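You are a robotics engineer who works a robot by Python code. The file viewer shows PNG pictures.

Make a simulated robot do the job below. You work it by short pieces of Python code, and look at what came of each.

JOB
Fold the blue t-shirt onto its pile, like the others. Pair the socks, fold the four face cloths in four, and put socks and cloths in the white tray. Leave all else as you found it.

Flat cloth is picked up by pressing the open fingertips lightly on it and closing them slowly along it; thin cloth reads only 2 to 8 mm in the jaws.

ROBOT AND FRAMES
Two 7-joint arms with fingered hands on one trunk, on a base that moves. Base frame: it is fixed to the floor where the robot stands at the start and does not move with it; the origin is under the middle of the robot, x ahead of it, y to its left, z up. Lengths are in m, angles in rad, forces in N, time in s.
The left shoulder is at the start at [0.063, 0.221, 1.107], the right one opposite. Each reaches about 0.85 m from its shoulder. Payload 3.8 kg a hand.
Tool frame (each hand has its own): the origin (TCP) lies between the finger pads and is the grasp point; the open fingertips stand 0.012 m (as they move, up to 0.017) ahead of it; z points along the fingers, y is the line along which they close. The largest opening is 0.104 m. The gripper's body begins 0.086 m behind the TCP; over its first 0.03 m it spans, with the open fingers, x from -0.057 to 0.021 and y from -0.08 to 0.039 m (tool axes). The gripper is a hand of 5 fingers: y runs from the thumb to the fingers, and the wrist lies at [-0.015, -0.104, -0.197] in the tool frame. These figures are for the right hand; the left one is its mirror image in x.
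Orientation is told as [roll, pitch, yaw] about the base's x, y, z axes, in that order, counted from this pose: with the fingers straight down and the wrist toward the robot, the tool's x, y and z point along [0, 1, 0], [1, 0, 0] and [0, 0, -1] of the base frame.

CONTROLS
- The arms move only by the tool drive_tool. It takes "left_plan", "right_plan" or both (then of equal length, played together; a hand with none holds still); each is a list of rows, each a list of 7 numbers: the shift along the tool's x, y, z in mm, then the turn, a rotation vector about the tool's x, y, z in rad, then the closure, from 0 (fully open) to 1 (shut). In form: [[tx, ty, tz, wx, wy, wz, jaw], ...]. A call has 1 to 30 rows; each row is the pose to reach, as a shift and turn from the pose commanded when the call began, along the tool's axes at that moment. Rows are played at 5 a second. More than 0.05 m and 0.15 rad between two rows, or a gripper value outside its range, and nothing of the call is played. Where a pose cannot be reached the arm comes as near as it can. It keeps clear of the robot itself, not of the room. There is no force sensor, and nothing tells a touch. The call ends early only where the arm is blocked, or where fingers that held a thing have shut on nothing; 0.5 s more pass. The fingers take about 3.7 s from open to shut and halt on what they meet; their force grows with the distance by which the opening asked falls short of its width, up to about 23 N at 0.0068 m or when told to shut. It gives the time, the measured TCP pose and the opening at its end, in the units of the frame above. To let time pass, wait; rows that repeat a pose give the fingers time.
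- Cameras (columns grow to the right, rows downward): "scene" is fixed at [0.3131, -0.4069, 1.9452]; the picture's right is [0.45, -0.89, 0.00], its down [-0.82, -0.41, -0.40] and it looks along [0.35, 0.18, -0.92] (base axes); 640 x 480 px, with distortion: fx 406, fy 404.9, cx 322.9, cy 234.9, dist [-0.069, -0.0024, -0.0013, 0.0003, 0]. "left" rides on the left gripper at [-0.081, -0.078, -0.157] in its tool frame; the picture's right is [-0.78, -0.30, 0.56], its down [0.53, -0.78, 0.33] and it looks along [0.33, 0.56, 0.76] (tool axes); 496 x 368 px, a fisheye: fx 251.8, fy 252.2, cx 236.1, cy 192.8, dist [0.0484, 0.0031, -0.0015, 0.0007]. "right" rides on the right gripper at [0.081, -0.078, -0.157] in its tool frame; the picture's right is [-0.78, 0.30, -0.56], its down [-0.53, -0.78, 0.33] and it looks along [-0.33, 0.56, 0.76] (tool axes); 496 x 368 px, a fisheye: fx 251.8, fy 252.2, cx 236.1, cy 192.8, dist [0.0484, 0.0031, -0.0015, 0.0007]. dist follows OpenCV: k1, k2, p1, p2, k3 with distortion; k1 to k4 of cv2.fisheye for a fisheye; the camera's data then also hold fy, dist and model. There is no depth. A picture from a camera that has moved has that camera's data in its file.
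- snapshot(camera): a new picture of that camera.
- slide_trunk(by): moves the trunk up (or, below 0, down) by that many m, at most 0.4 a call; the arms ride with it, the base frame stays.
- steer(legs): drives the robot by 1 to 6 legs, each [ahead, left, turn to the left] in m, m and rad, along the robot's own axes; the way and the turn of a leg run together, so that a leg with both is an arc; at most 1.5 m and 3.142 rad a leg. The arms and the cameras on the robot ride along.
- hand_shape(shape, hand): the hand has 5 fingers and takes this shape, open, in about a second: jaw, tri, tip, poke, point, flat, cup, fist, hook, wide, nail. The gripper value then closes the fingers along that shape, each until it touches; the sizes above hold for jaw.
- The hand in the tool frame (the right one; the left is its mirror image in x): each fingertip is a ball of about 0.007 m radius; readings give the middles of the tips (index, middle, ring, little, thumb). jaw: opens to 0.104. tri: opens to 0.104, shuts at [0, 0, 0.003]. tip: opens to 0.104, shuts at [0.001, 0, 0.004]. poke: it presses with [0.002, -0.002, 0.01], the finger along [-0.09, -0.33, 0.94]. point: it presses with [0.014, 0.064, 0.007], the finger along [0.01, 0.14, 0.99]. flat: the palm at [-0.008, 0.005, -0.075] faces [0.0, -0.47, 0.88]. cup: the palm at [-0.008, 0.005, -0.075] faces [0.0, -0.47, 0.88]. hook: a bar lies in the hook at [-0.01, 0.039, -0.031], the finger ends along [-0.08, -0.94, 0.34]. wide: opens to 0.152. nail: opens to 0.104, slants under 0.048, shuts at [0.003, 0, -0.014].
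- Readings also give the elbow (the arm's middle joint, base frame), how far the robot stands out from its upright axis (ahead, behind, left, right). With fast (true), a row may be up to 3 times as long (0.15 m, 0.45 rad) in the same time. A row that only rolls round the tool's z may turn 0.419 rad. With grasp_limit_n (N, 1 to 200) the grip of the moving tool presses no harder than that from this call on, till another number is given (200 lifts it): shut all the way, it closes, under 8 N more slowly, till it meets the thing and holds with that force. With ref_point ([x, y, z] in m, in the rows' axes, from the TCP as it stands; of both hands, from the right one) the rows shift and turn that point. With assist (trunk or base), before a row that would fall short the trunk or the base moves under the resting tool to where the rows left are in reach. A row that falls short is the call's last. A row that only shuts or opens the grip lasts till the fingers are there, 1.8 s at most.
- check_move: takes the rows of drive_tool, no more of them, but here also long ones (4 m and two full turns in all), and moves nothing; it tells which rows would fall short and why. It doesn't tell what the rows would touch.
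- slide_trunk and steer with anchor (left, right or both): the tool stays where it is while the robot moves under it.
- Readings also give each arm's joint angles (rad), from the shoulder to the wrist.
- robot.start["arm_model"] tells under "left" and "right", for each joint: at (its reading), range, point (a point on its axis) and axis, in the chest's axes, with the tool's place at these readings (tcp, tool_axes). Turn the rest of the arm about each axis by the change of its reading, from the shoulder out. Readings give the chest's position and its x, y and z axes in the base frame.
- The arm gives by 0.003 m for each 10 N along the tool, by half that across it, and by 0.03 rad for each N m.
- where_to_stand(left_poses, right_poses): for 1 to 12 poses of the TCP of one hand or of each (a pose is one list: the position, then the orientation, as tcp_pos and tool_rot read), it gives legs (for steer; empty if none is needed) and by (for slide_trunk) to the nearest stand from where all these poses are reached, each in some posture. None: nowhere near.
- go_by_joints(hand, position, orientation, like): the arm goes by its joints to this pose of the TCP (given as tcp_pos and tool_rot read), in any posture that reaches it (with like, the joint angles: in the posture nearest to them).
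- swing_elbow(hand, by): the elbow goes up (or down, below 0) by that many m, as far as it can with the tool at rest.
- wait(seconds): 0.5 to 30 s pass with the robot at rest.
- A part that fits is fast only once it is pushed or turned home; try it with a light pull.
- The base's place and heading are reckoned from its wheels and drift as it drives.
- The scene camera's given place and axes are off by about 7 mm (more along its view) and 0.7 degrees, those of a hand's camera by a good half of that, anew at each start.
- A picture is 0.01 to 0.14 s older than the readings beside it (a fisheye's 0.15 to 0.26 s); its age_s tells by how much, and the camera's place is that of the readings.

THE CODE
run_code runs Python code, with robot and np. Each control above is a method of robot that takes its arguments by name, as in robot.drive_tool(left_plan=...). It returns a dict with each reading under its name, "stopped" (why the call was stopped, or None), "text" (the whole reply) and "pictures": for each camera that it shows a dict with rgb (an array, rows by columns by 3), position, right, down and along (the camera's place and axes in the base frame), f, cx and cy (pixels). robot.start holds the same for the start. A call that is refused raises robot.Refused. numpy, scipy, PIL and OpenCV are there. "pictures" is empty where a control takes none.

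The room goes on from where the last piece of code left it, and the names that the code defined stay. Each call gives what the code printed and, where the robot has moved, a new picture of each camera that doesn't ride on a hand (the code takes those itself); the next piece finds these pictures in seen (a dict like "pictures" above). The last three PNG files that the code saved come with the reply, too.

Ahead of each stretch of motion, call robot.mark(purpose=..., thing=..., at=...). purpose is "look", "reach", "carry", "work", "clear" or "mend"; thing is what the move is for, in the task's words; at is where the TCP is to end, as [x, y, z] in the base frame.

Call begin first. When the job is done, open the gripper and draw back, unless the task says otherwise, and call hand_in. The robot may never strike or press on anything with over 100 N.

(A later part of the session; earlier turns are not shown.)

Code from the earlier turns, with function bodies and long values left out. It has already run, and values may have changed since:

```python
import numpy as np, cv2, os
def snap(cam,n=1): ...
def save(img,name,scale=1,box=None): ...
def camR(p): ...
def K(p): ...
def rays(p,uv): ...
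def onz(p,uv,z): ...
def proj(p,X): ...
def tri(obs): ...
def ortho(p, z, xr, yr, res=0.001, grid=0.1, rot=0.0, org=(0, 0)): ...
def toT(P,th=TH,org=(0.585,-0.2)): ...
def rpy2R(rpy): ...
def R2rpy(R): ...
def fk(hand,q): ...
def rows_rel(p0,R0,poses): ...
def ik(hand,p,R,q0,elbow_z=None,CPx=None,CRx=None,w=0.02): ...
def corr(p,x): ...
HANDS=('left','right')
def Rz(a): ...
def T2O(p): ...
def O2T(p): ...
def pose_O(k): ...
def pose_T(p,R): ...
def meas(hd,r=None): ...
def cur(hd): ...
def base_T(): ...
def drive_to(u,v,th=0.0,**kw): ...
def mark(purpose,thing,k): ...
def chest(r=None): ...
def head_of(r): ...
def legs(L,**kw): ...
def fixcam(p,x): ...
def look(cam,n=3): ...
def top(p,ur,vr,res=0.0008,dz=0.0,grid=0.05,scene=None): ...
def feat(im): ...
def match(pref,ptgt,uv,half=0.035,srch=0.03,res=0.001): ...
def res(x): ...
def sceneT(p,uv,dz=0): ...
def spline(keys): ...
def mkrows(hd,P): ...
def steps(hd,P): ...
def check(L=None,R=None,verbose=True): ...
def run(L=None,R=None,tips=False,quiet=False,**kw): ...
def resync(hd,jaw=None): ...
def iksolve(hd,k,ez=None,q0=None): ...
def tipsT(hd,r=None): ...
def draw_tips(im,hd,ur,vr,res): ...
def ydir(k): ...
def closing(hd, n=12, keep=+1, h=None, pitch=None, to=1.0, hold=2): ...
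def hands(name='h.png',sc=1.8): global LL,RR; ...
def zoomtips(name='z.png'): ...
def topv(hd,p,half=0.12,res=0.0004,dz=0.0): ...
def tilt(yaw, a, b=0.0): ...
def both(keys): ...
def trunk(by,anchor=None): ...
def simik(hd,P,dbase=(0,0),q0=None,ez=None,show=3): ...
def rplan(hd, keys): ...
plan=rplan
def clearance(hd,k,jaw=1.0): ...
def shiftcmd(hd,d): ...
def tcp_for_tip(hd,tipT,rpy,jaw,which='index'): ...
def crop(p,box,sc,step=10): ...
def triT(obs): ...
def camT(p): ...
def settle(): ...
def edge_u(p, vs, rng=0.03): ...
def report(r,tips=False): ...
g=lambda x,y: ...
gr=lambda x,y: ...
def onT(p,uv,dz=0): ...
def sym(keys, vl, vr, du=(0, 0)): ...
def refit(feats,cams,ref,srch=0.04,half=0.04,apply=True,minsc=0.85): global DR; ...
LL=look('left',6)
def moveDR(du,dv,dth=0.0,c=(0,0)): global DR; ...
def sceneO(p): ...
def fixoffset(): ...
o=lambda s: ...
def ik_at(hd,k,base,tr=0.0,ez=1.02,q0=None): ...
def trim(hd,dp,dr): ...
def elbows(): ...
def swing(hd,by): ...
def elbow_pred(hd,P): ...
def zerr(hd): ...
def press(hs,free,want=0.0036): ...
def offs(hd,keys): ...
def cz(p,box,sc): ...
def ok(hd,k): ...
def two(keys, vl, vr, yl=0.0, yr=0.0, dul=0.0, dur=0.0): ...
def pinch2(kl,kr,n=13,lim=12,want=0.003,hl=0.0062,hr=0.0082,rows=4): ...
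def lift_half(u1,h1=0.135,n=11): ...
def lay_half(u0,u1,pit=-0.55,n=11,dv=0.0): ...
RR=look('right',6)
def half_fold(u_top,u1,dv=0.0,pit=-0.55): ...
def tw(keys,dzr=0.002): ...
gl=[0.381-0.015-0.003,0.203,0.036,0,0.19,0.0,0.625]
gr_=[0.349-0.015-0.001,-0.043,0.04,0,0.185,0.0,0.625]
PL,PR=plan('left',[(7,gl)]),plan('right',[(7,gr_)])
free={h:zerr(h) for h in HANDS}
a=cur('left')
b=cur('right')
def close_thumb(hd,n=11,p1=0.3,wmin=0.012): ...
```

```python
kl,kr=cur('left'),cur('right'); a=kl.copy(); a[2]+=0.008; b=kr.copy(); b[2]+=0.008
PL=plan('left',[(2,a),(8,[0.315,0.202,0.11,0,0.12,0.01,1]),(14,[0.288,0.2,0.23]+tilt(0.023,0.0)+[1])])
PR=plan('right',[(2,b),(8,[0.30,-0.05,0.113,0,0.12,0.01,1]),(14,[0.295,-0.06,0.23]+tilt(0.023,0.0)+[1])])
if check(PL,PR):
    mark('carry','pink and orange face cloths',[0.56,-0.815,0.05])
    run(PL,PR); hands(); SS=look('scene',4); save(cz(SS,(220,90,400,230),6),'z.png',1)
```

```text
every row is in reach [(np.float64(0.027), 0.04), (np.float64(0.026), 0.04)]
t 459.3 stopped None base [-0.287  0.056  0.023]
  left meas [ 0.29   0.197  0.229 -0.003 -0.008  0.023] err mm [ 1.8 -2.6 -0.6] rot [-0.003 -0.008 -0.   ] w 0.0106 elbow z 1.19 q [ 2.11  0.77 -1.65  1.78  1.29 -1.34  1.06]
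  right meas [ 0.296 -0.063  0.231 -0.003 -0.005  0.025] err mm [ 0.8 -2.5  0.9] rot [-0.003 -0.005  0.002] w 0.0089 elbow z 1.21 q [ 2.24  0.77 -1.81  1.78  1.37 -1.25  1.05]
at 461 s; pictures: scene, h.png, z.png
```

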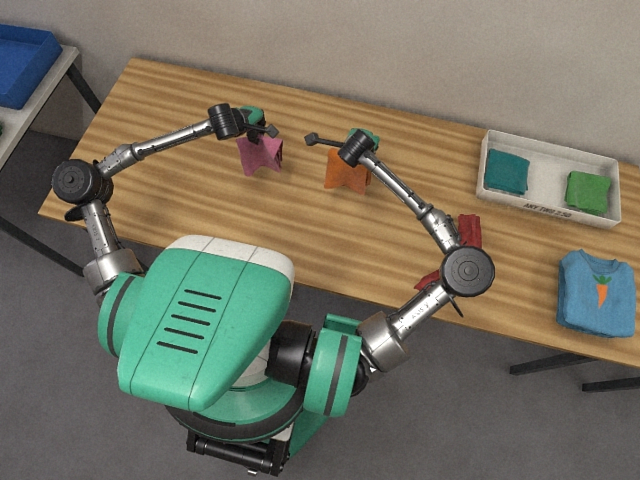

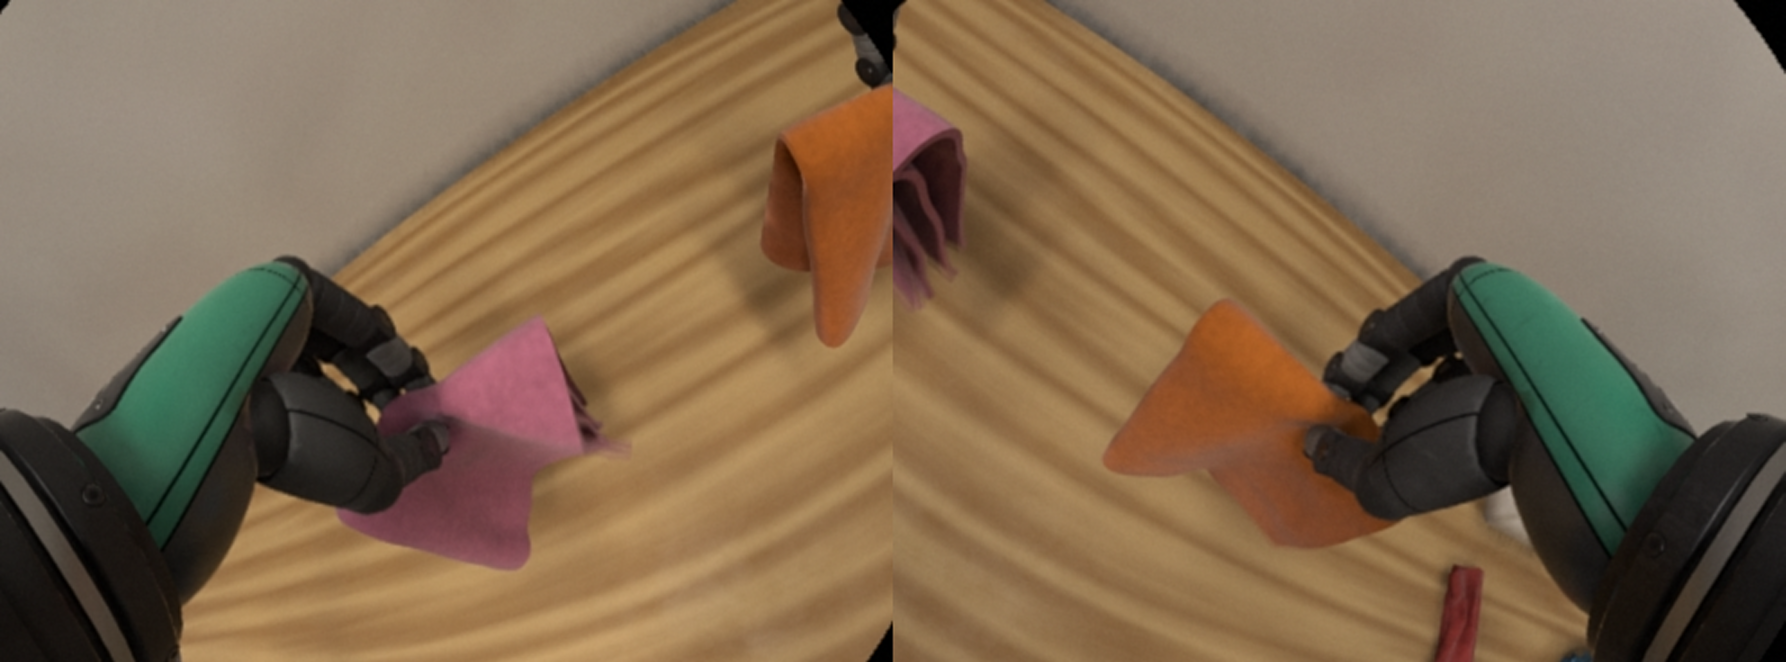

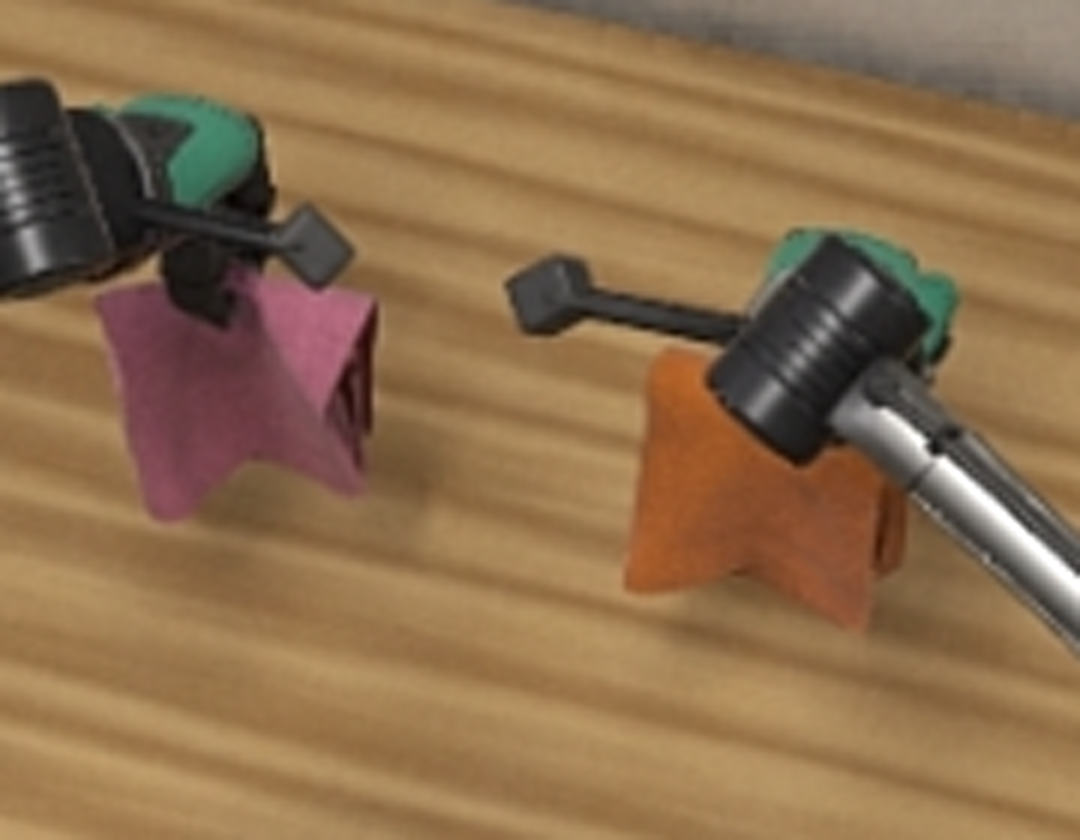

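```python
drive_to(-0.265,-0.678,0.0)
hands(); 
ur,vr=(0.3,0.72),(-1.0,-0.38)
save(np.vstack([top(LL,ur,vr,0.0008,0.06,0.05),top(RR,ur,vr,0.0008,0.06,0.05)]),'t.png',1)
```

```text
t 466.5 stopped None base [-0.264 -0.662  0.026]
  left meas [ 0.317 -0.52   0.23  -0.002 -0.007  0.031] err mm [ 2.2 -1.9 -0.3] rot [-0.002 -0.007  0.   ] w 0.0106 elbow z 1.19 q [ 2.1   0.77 -1.65  1.78  1.29 -1.34  1.05]
  right meas [ 0.325 -0.781  0.23  -0.002 -0.005  0.032] err mm [ 1.1 -2.3  0.6] rot [-0.002 -0.005  0.001] w 0.0089 elbow z 1.21 q [ 2.24  0.77 -1.81  1.78  1.37 -1.25  1.05]
at 467 s; pictures: scene, h.png, t.png
```

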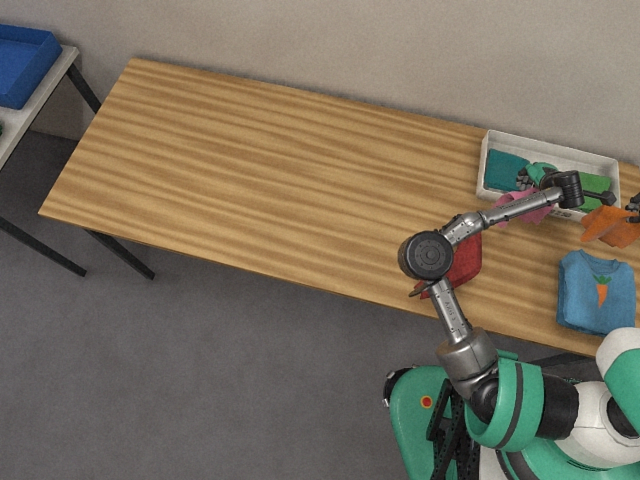

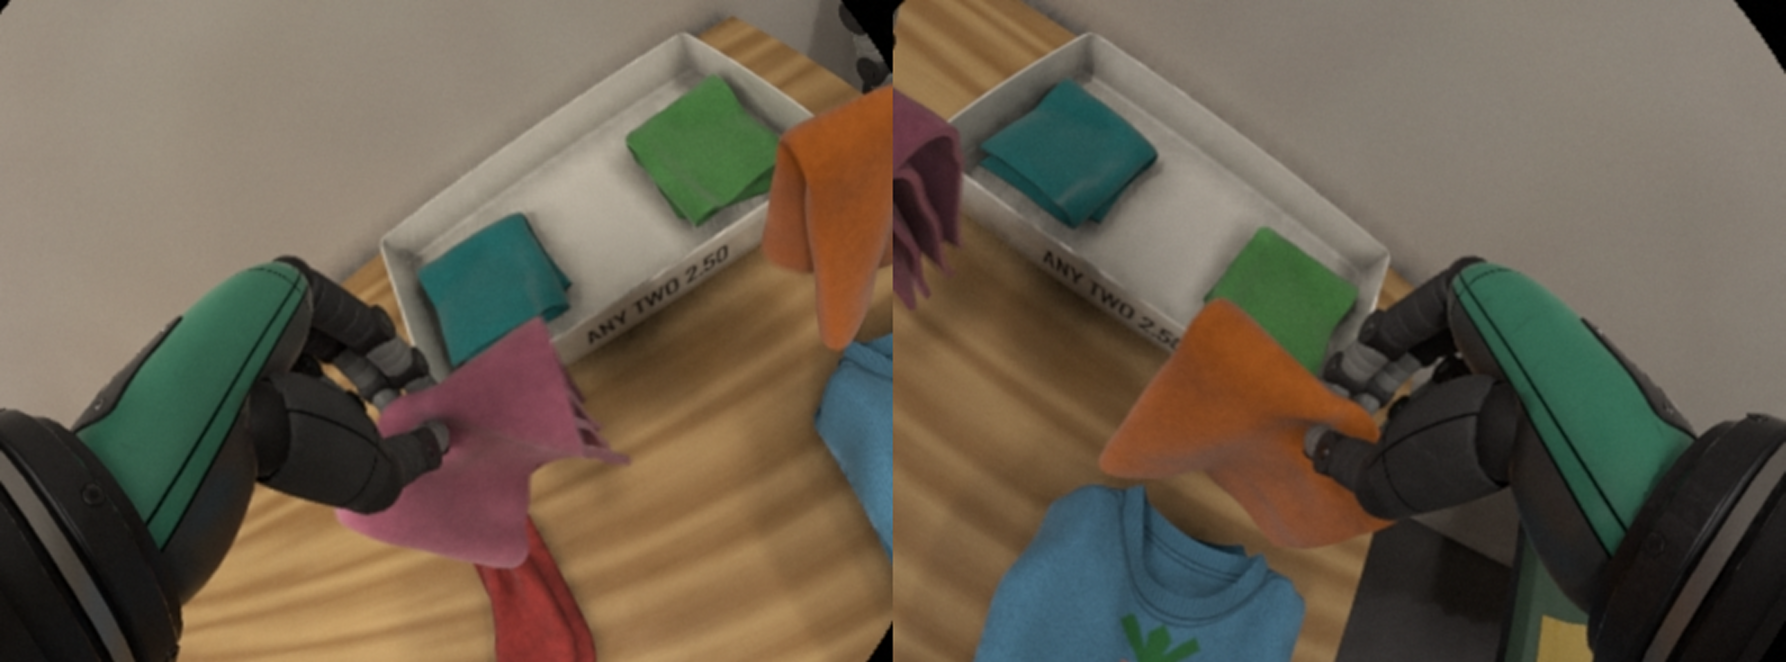

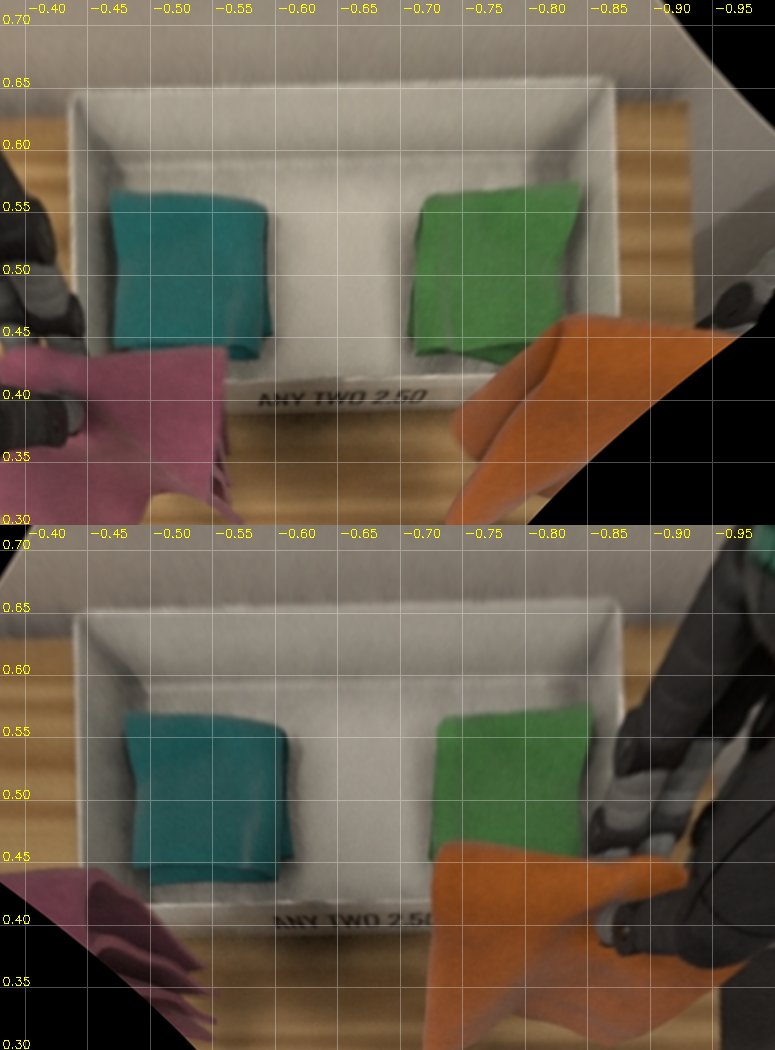

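```python
moveDR(0.006,0.027,0.026,(0.531,-0.686))
drive_to(-0.19,-0.685,0.0)
hands(); print(cur('left').round(3),cur('right').round(3))
ur,vr=(0.3,0.72),(-1.0,-0.38)
save(np.vstack([top(LL,ur,vr,0.0008,0.06,0.05),top(RR,ur,vr,0.0008,0.06,0.05)]),'t.png',1)
print('teal far-right',triT([(LL,g(525,213)),(RR,gr(1157,152))]))
```

```text
DR [-0.042  0.038  0.09 ] base [-0.27  -0.668 -0.   ]
t 471.0 stopped None base [-0.184 -0.686  0.005]
  left meas [ 0.394 -0.558  0.23  -0.004 -0.009  0.003] err mm [ 1.8 -2.   0.4] rot [-0.004 -0.009  0.   ] w 0.0106 elbow z 1.19 q [ 2.1   0.77 -1.65  1.78  1.29 -1.34  1.05]
  right meas [ 0.394 -0.819  0.232 -0.003 -0.007  0.004] err mm [ 0.7 -2.6  2. ] rot [-0.003 -0.007  0.001] w 0.0089 elbow z 1.21 q [ 2.24  0.77 -1.81  1.78  1.37 -1.25  1.05]
[ 0.392 -0.556  0.23  -0.     0.     0.003  1.   ] [ 0.393 -0.816  0.23  -0.     0.     0.003  1.   ]
teal far-right (array([ 0.662, -0.643,  0.026]), [0.0034, 0.0034])
at 471 s; pictures: scene, h.png, t.png
```

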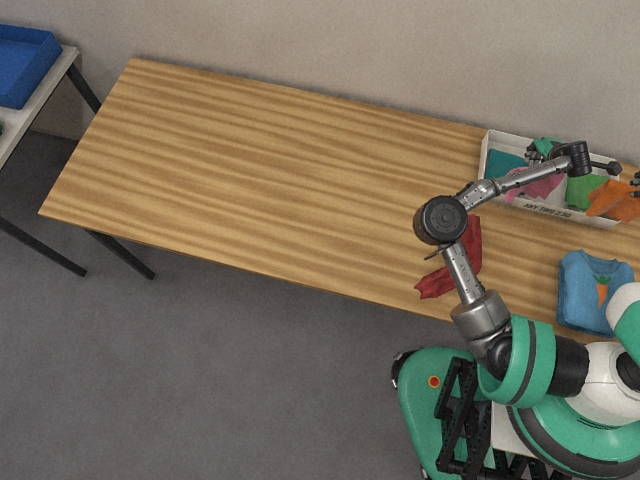

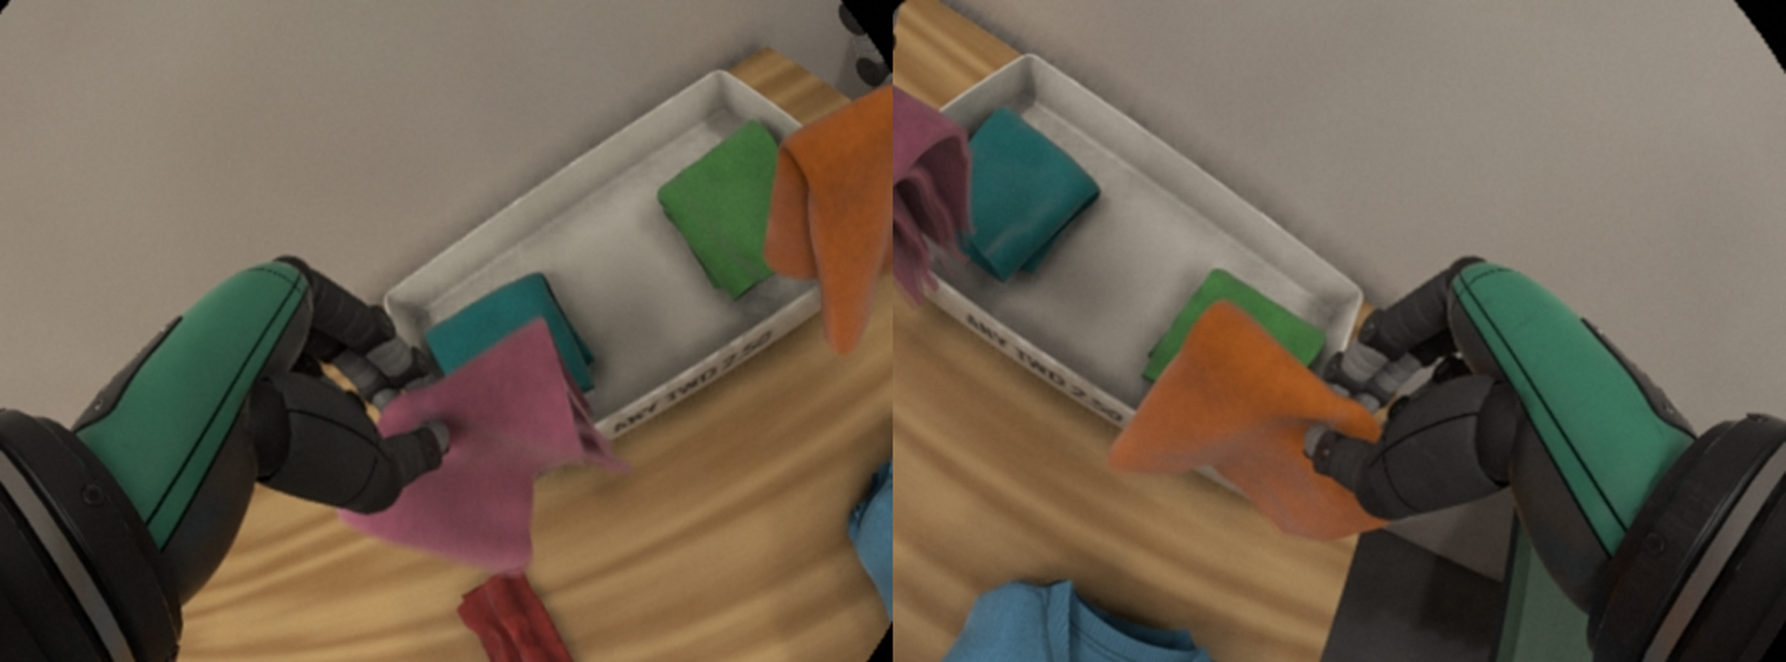

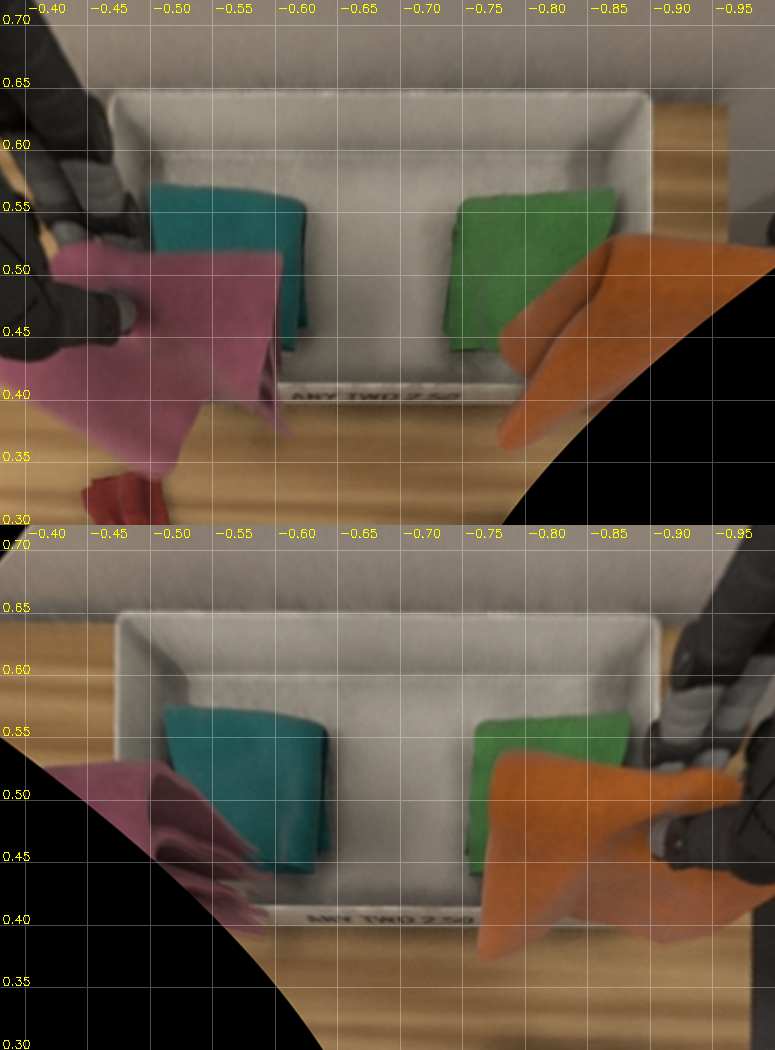

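```python
vL,vR=-0.553,-0.814
full=[(5,0.368,0.155,0,1),(7,0.382,0.138,0.05,1),(11,0.44,0.13,0.2,1),(15,0.495,0.113,0.27,1),(19,0.537,0.076,0.24,1),(23,0.563,0.043,0.17,1)]
PL,PR=tw(full); good=check(PL,PR)
if good:
    PL,PR=tw(full[:4])
    mark('carry','pink and orange face cloths',[0.563,vR,0.045])
    run(PL,PR); hands(); SS=look('scene',4); save(cz(SS,(465,120,640,250),7),'z.png',1)
```

```text
every row is in reach [(np.float64(0.021), 0.042), (np.float64(0.021), 0.042)]
t 477.8 stopped None base [-0.184 -0.686  0.005]
  left meas [ 0.497 -0.556  0.113 -0.008  0.264 -0.002] err mm [ 3.4 -3.   0.4] rot [-0.008 -0.006 -0.   ] w 0.0104 elbow z 1.13 q [ 1.85  0.38 -1.67  0.97  1.47 -1.25  0.62]
  right meas [ 0.498 -0.817  0.117 -0.005  0.265  0.001] err mm [ 3.1 -2.8  1.6] rot [-0.005 -0.005  0.002] w 0.0087 elbow z 1.15 q [ 1.92  0.36 -1.81  0.96  1.58 -1.2   0.62]
at 479 s; pictures: scene, h.png, z.png
```

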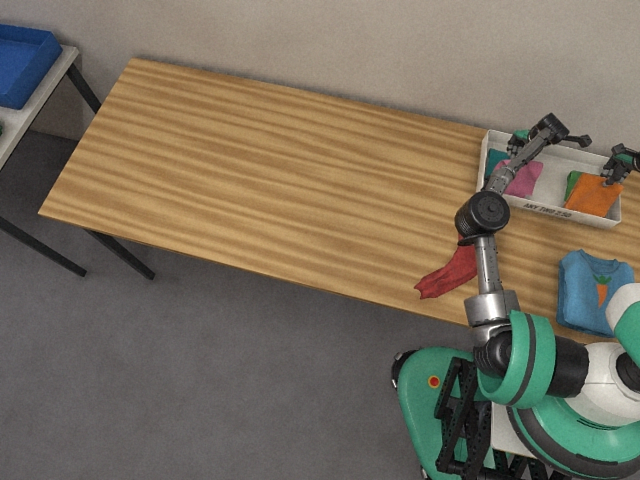

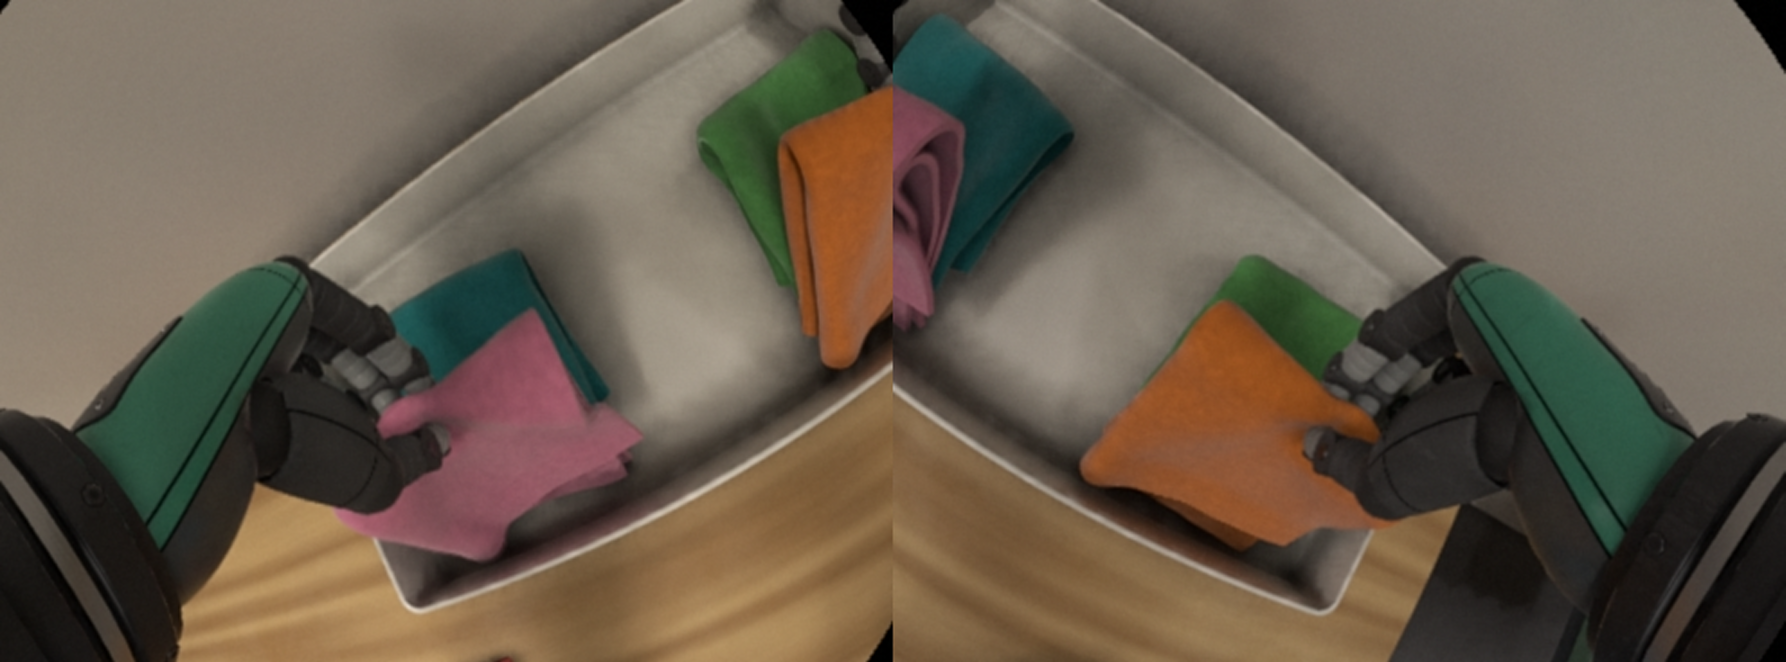

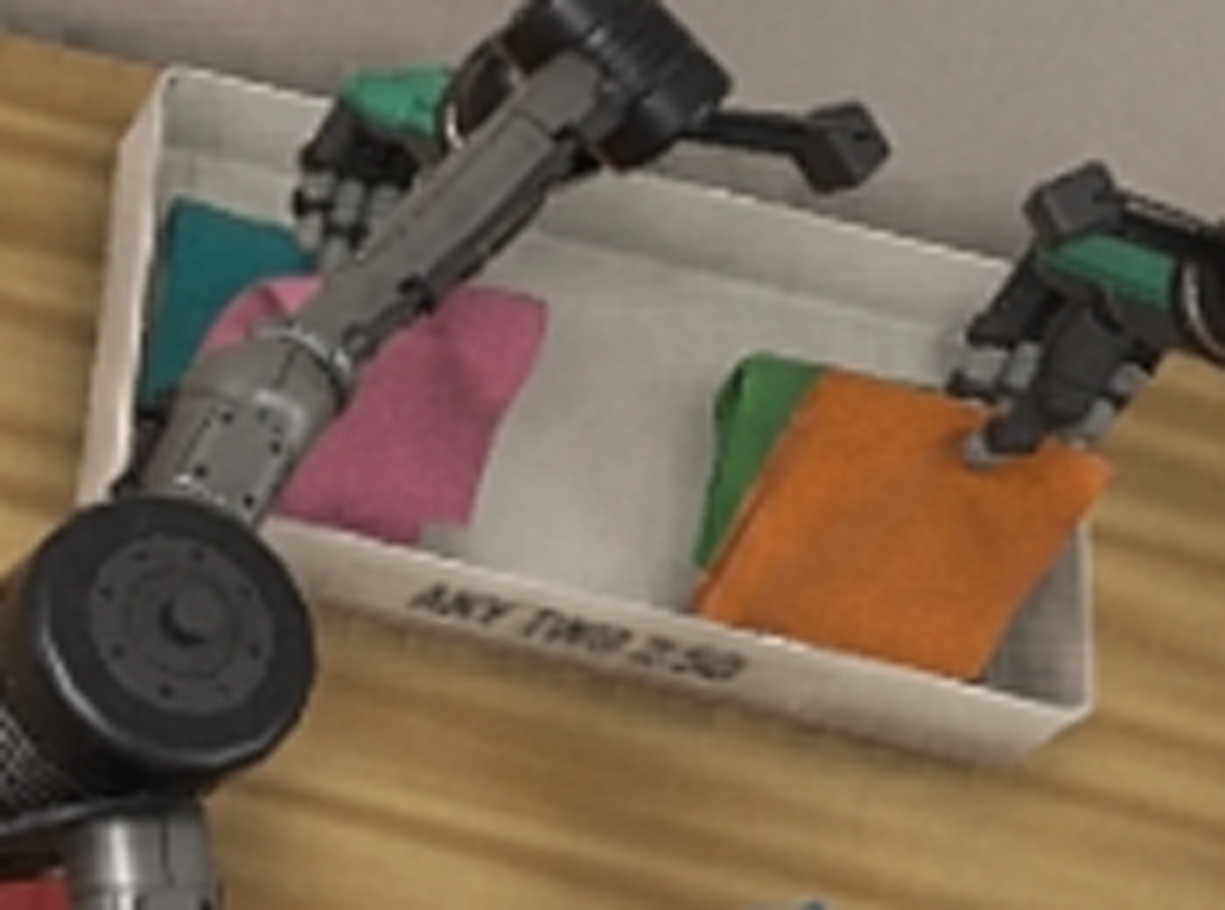

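```python
vL,vR=-0.551,-0.814
PL,PR=tw([(4,0.535,0.077,0.24,1),(9,0.562,0.043,0.17,1)])
if check(PL,PR):
    run(PL,PR); hands(); SS=look('scene',4); save(cz(SS,(465,120,640,250),7),'z.png',1)
```

```text
every row is in reach [(np.float64(0.018), 0.018), (np.float64(0.018), 0.018)]
t 480.9 stopped None base [-0.184 -0.686  0.005]
  left meas [ 0.564 -0.554  0.044 -0.002  0.162 -0.001] err mm [ 3.3 -2.6  0.7] rot [-0.002 -0.008 -0.001] w 0.0104 elbow z 1.09 q [ 1.68 -0.   -1.61  0.22  1.47 -1.02  0.26]
  right meas [ 0.564 -0.817  0.047 -0.002  0.166  0.002] err mm [ 2.  -3.3  1.9] rot [-0.002 -0.004  0.002] w 0.0086 elbow z 1.09 q [ 1.7  -0.   -1.74  0.23  1.6  -1.01  0.26]
at 481 s; pictures: scene, h.png, z.png
```

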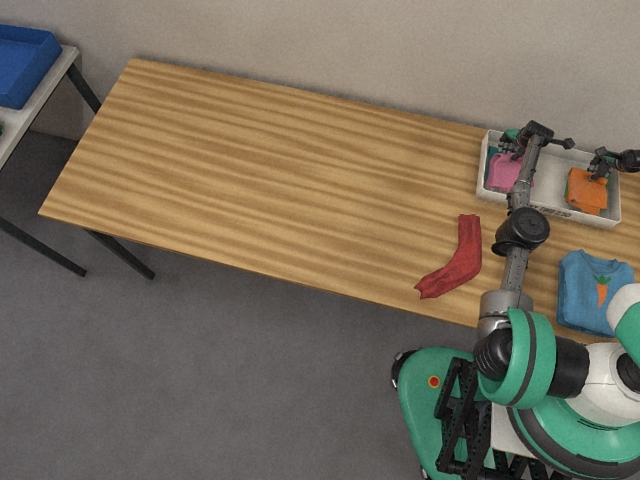

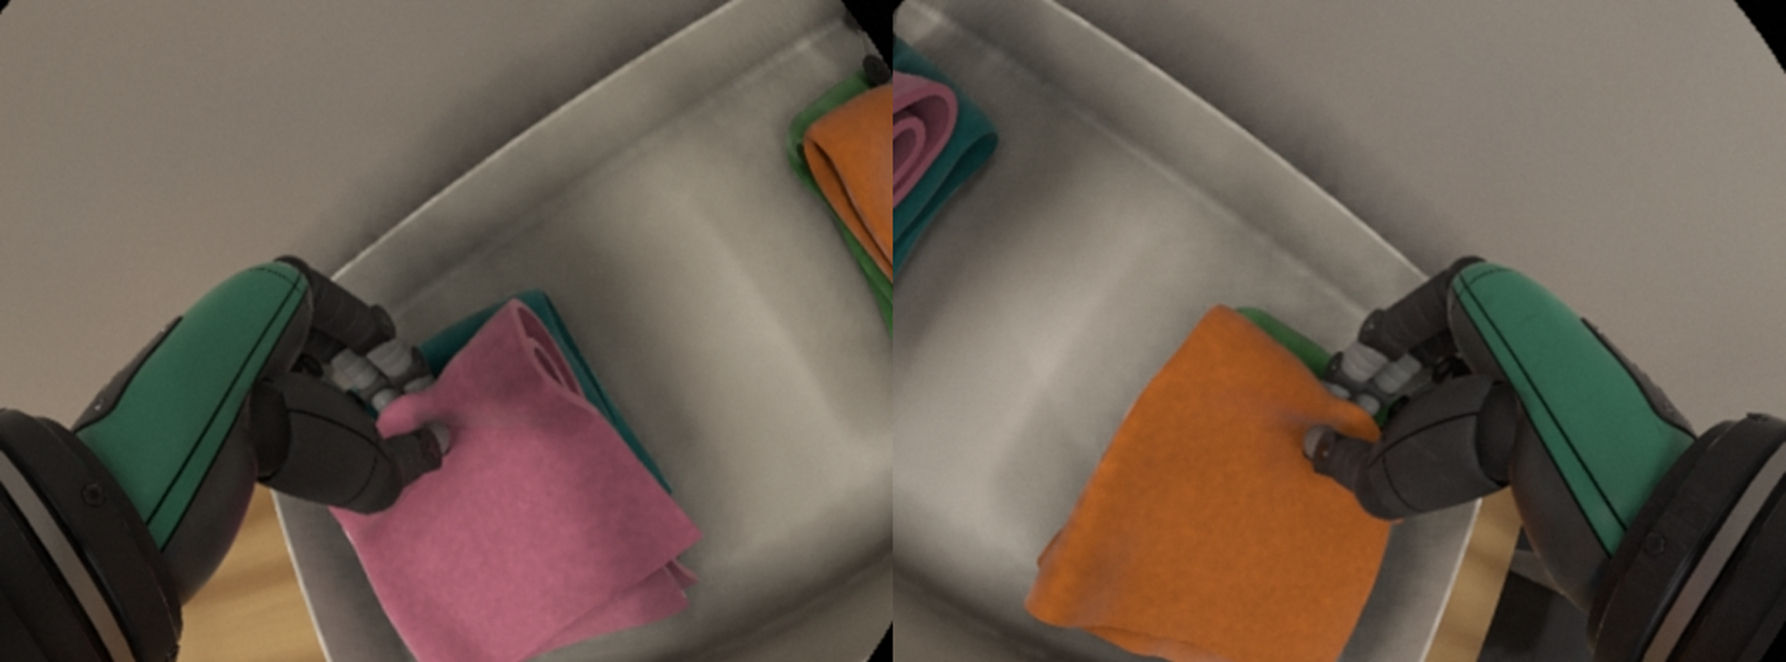

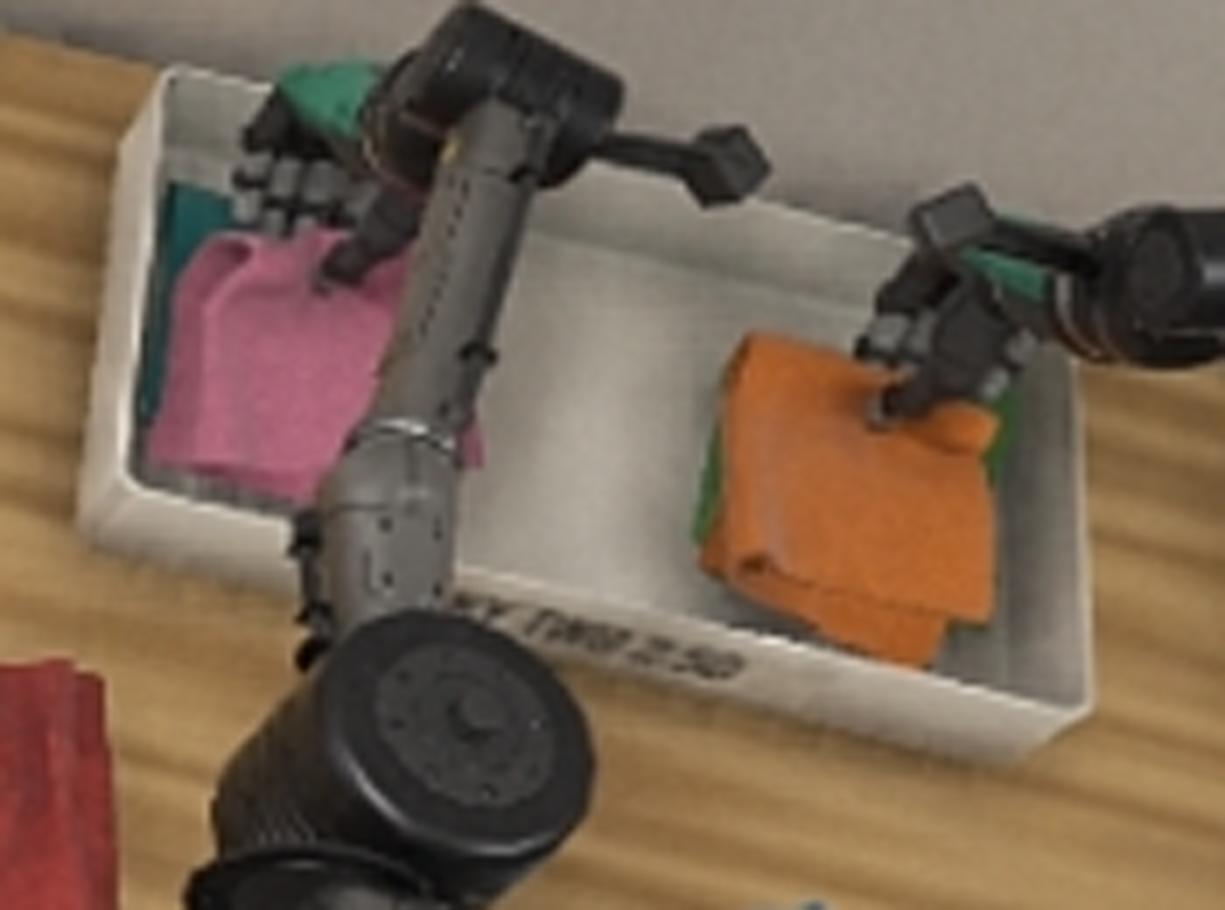

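```python
PL,PR=tw([(6,0.577,0.045,0.05,0.72),(8,0.587,0.049,-0.02,0.68),(12,0.58,0.105,-0.03,0.6),(18,0.46,0.15,0.0,0.45)])
if check(PL,PR):
    mark('clear','pink and orange face cloths',PR[-1])
    run(PL,PR); hands(); SS=look('scene',4); save(cz(SS,(465,120,640,250),7),'z.png',1)
    ur,vr=(0.39,0.67),(-0.93,-0.44)
    save(np.vstack([top(LL,ur,vr,0.0005,0.03,0.02),top(RR,ur,vr,0.0005,0.03,0.02)]),'t.png',1)
```

```text
every row is in reach [(np.float64(0.03), 0.04), (np.float64(0.03), 0.04)]
t 485.0 stopped None base [-0.184 -0.686  0.005]
  left meas [ 0.463 -0.553  0.15  -0.002 -0.01   0.001] err mm [ 4.4 -1.9  0.3] rot [-0.002 -0.01   0.001] w 0.0557 elbow z 1.16 q [ 2.    0.66 -1.78  1.54  1.23 -1.11  1.  ]
  right meas [ 0.463 -0.816  0.153 -0.002 -0.005 -0.001] err mm [ 2.9 -2.4  1.3] rot [-0.002 -0.005 -0.001] w 0.0566 elbow z 1.19 q [ 2.12  0.62 -1.94  1.53  1.32 -1.04  1.02]
at 485 s; pictures: scene, h.png, z.png, t.png
```

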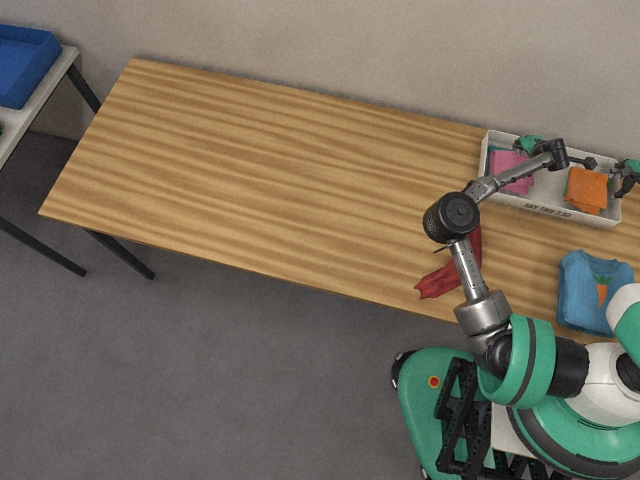

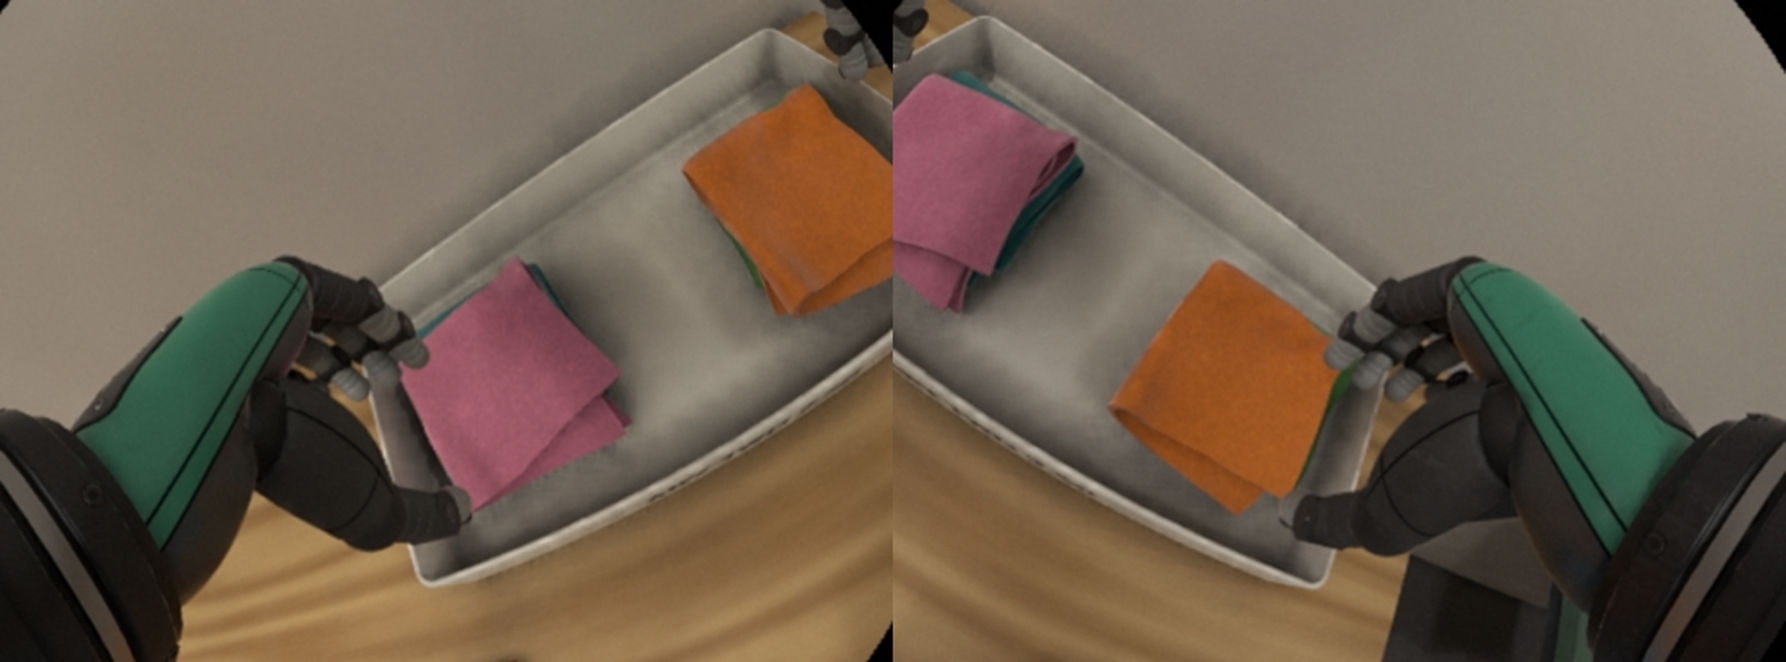

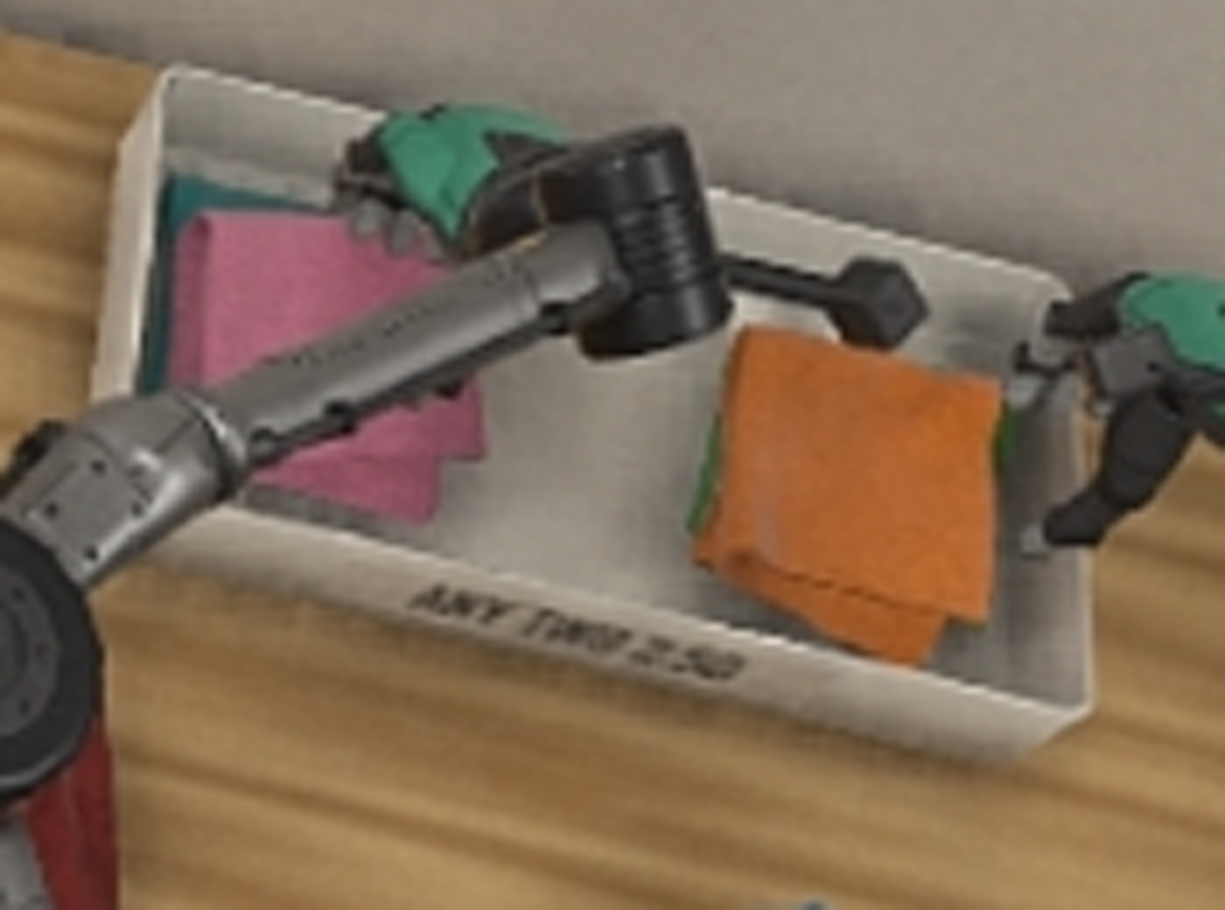

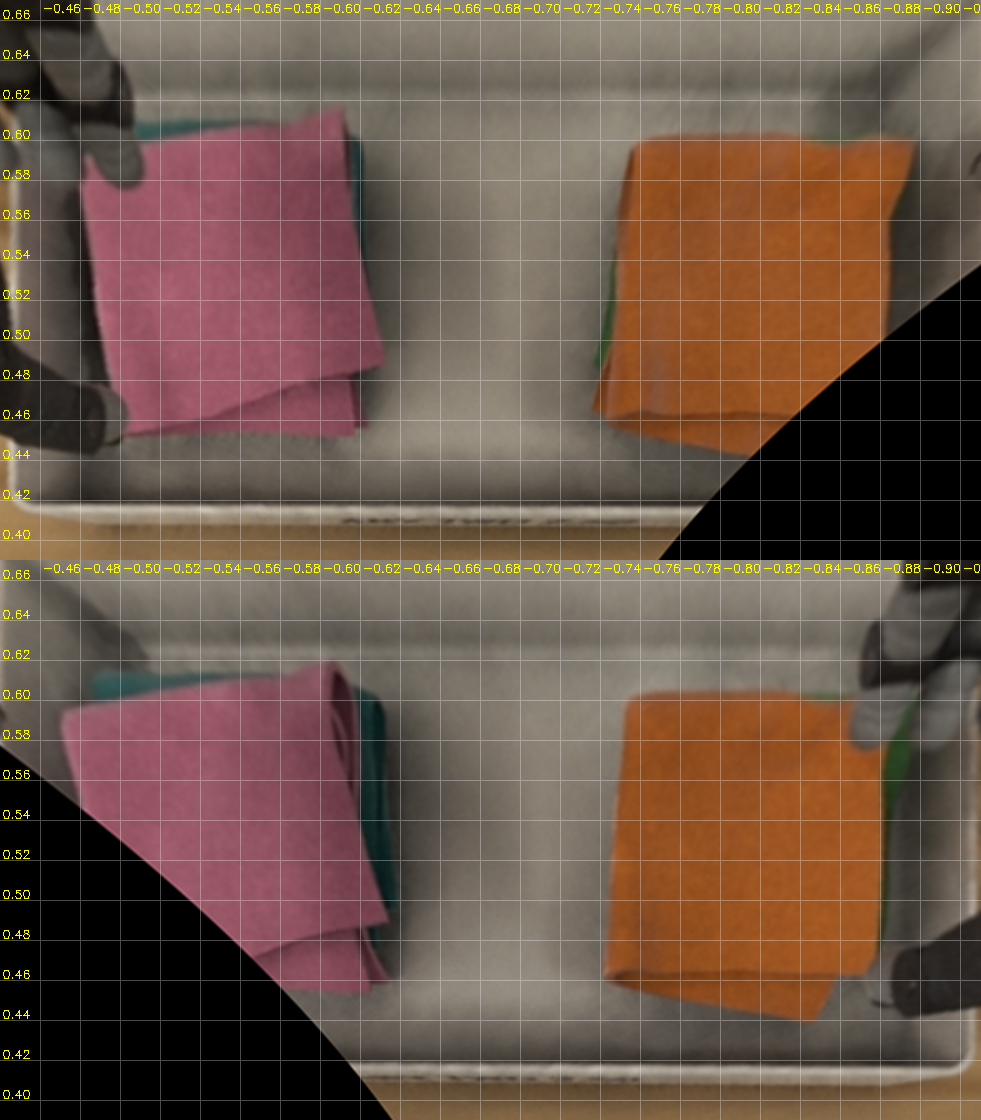

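```python
L8=look('left',8);R8=look('right',8);SS=look('scene',8);So=sceneO(SS)
sp=lambda x,y:(465+x/7,120+y/7)
for nm,o in [('pink far-right',[(L8,g(518,258)),(R8,gr(1075,139))]),('pink top corner',[(L8,g(620,373)),(R8,gr(990,275))]),('pink l2',[(L8,g(625,432)),(R8,gr(949,310))]),('pink l3',[(L8,g(631,424)),(R8,gr(962,312))]),
  ('pink far-left',[(L8,g(399,362)),(R8,gr(935,74))]),
  ('orange far-left',[(L8,g(686,168)),(R8,gr(1220,261))]),('orange near-left',[(L8,g(793,314)),(R8,gr(1110,405))]),('orange l2',[(So,sp(922,665)),(R8,gr(1238,514))]),('orange top',[(So,sp(988,622)),(R8,gr(1282,497))]),('orange far-right',[(So,sp(1001,380)),(L8,g(808,85))])]:
    print(nm,triT(o))
save(np.hstack([cz(L8,(200,120,370,300),5),cz(R8,(0,20,170,200),5)]),'z.png',1)
save(np.hstack([cz(L8,(366,30,496,190),6),cz(R8,(110,135,270,295),6)]),'z2.png',1)
```

```text
pink far-right (array([ 0.606, -0.613,  0.041]), [0.002, 0.002])
pink top corner (array([ 0.492, -0.632,  0.024]), [0.0008, 0.0008])
pink l2 (array([ 0.463, -0.615, -0.003]), [0.0018, 0.0018])
pink l3 (array([ 0.469, -0.621, -0.009]), [0.0025, 0.0025])
pink far-left (array([ 0.577, -0.495,  0.052]), [0.0009, 0.0009])
orange far-left (array([ 0.59 , -0.755,  0.04 ]), [0.0018, 0.0018])
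orange near-left (array([ 0.46 , -0.743,  0.035]), [0.0012, 0.0012])
orange l2 (array([ 0.439, -0.848,  0.032]), [0.0019, 0.0019])
orange top (array([ 0.457, -0.866,  0.051]), [0.0033, 0.0033])
orange far-right (array([ 0.582, -0.874,  0.057]), [0.0036, 0.0036])
at 485 s; pictures: z.png, z2.png
```

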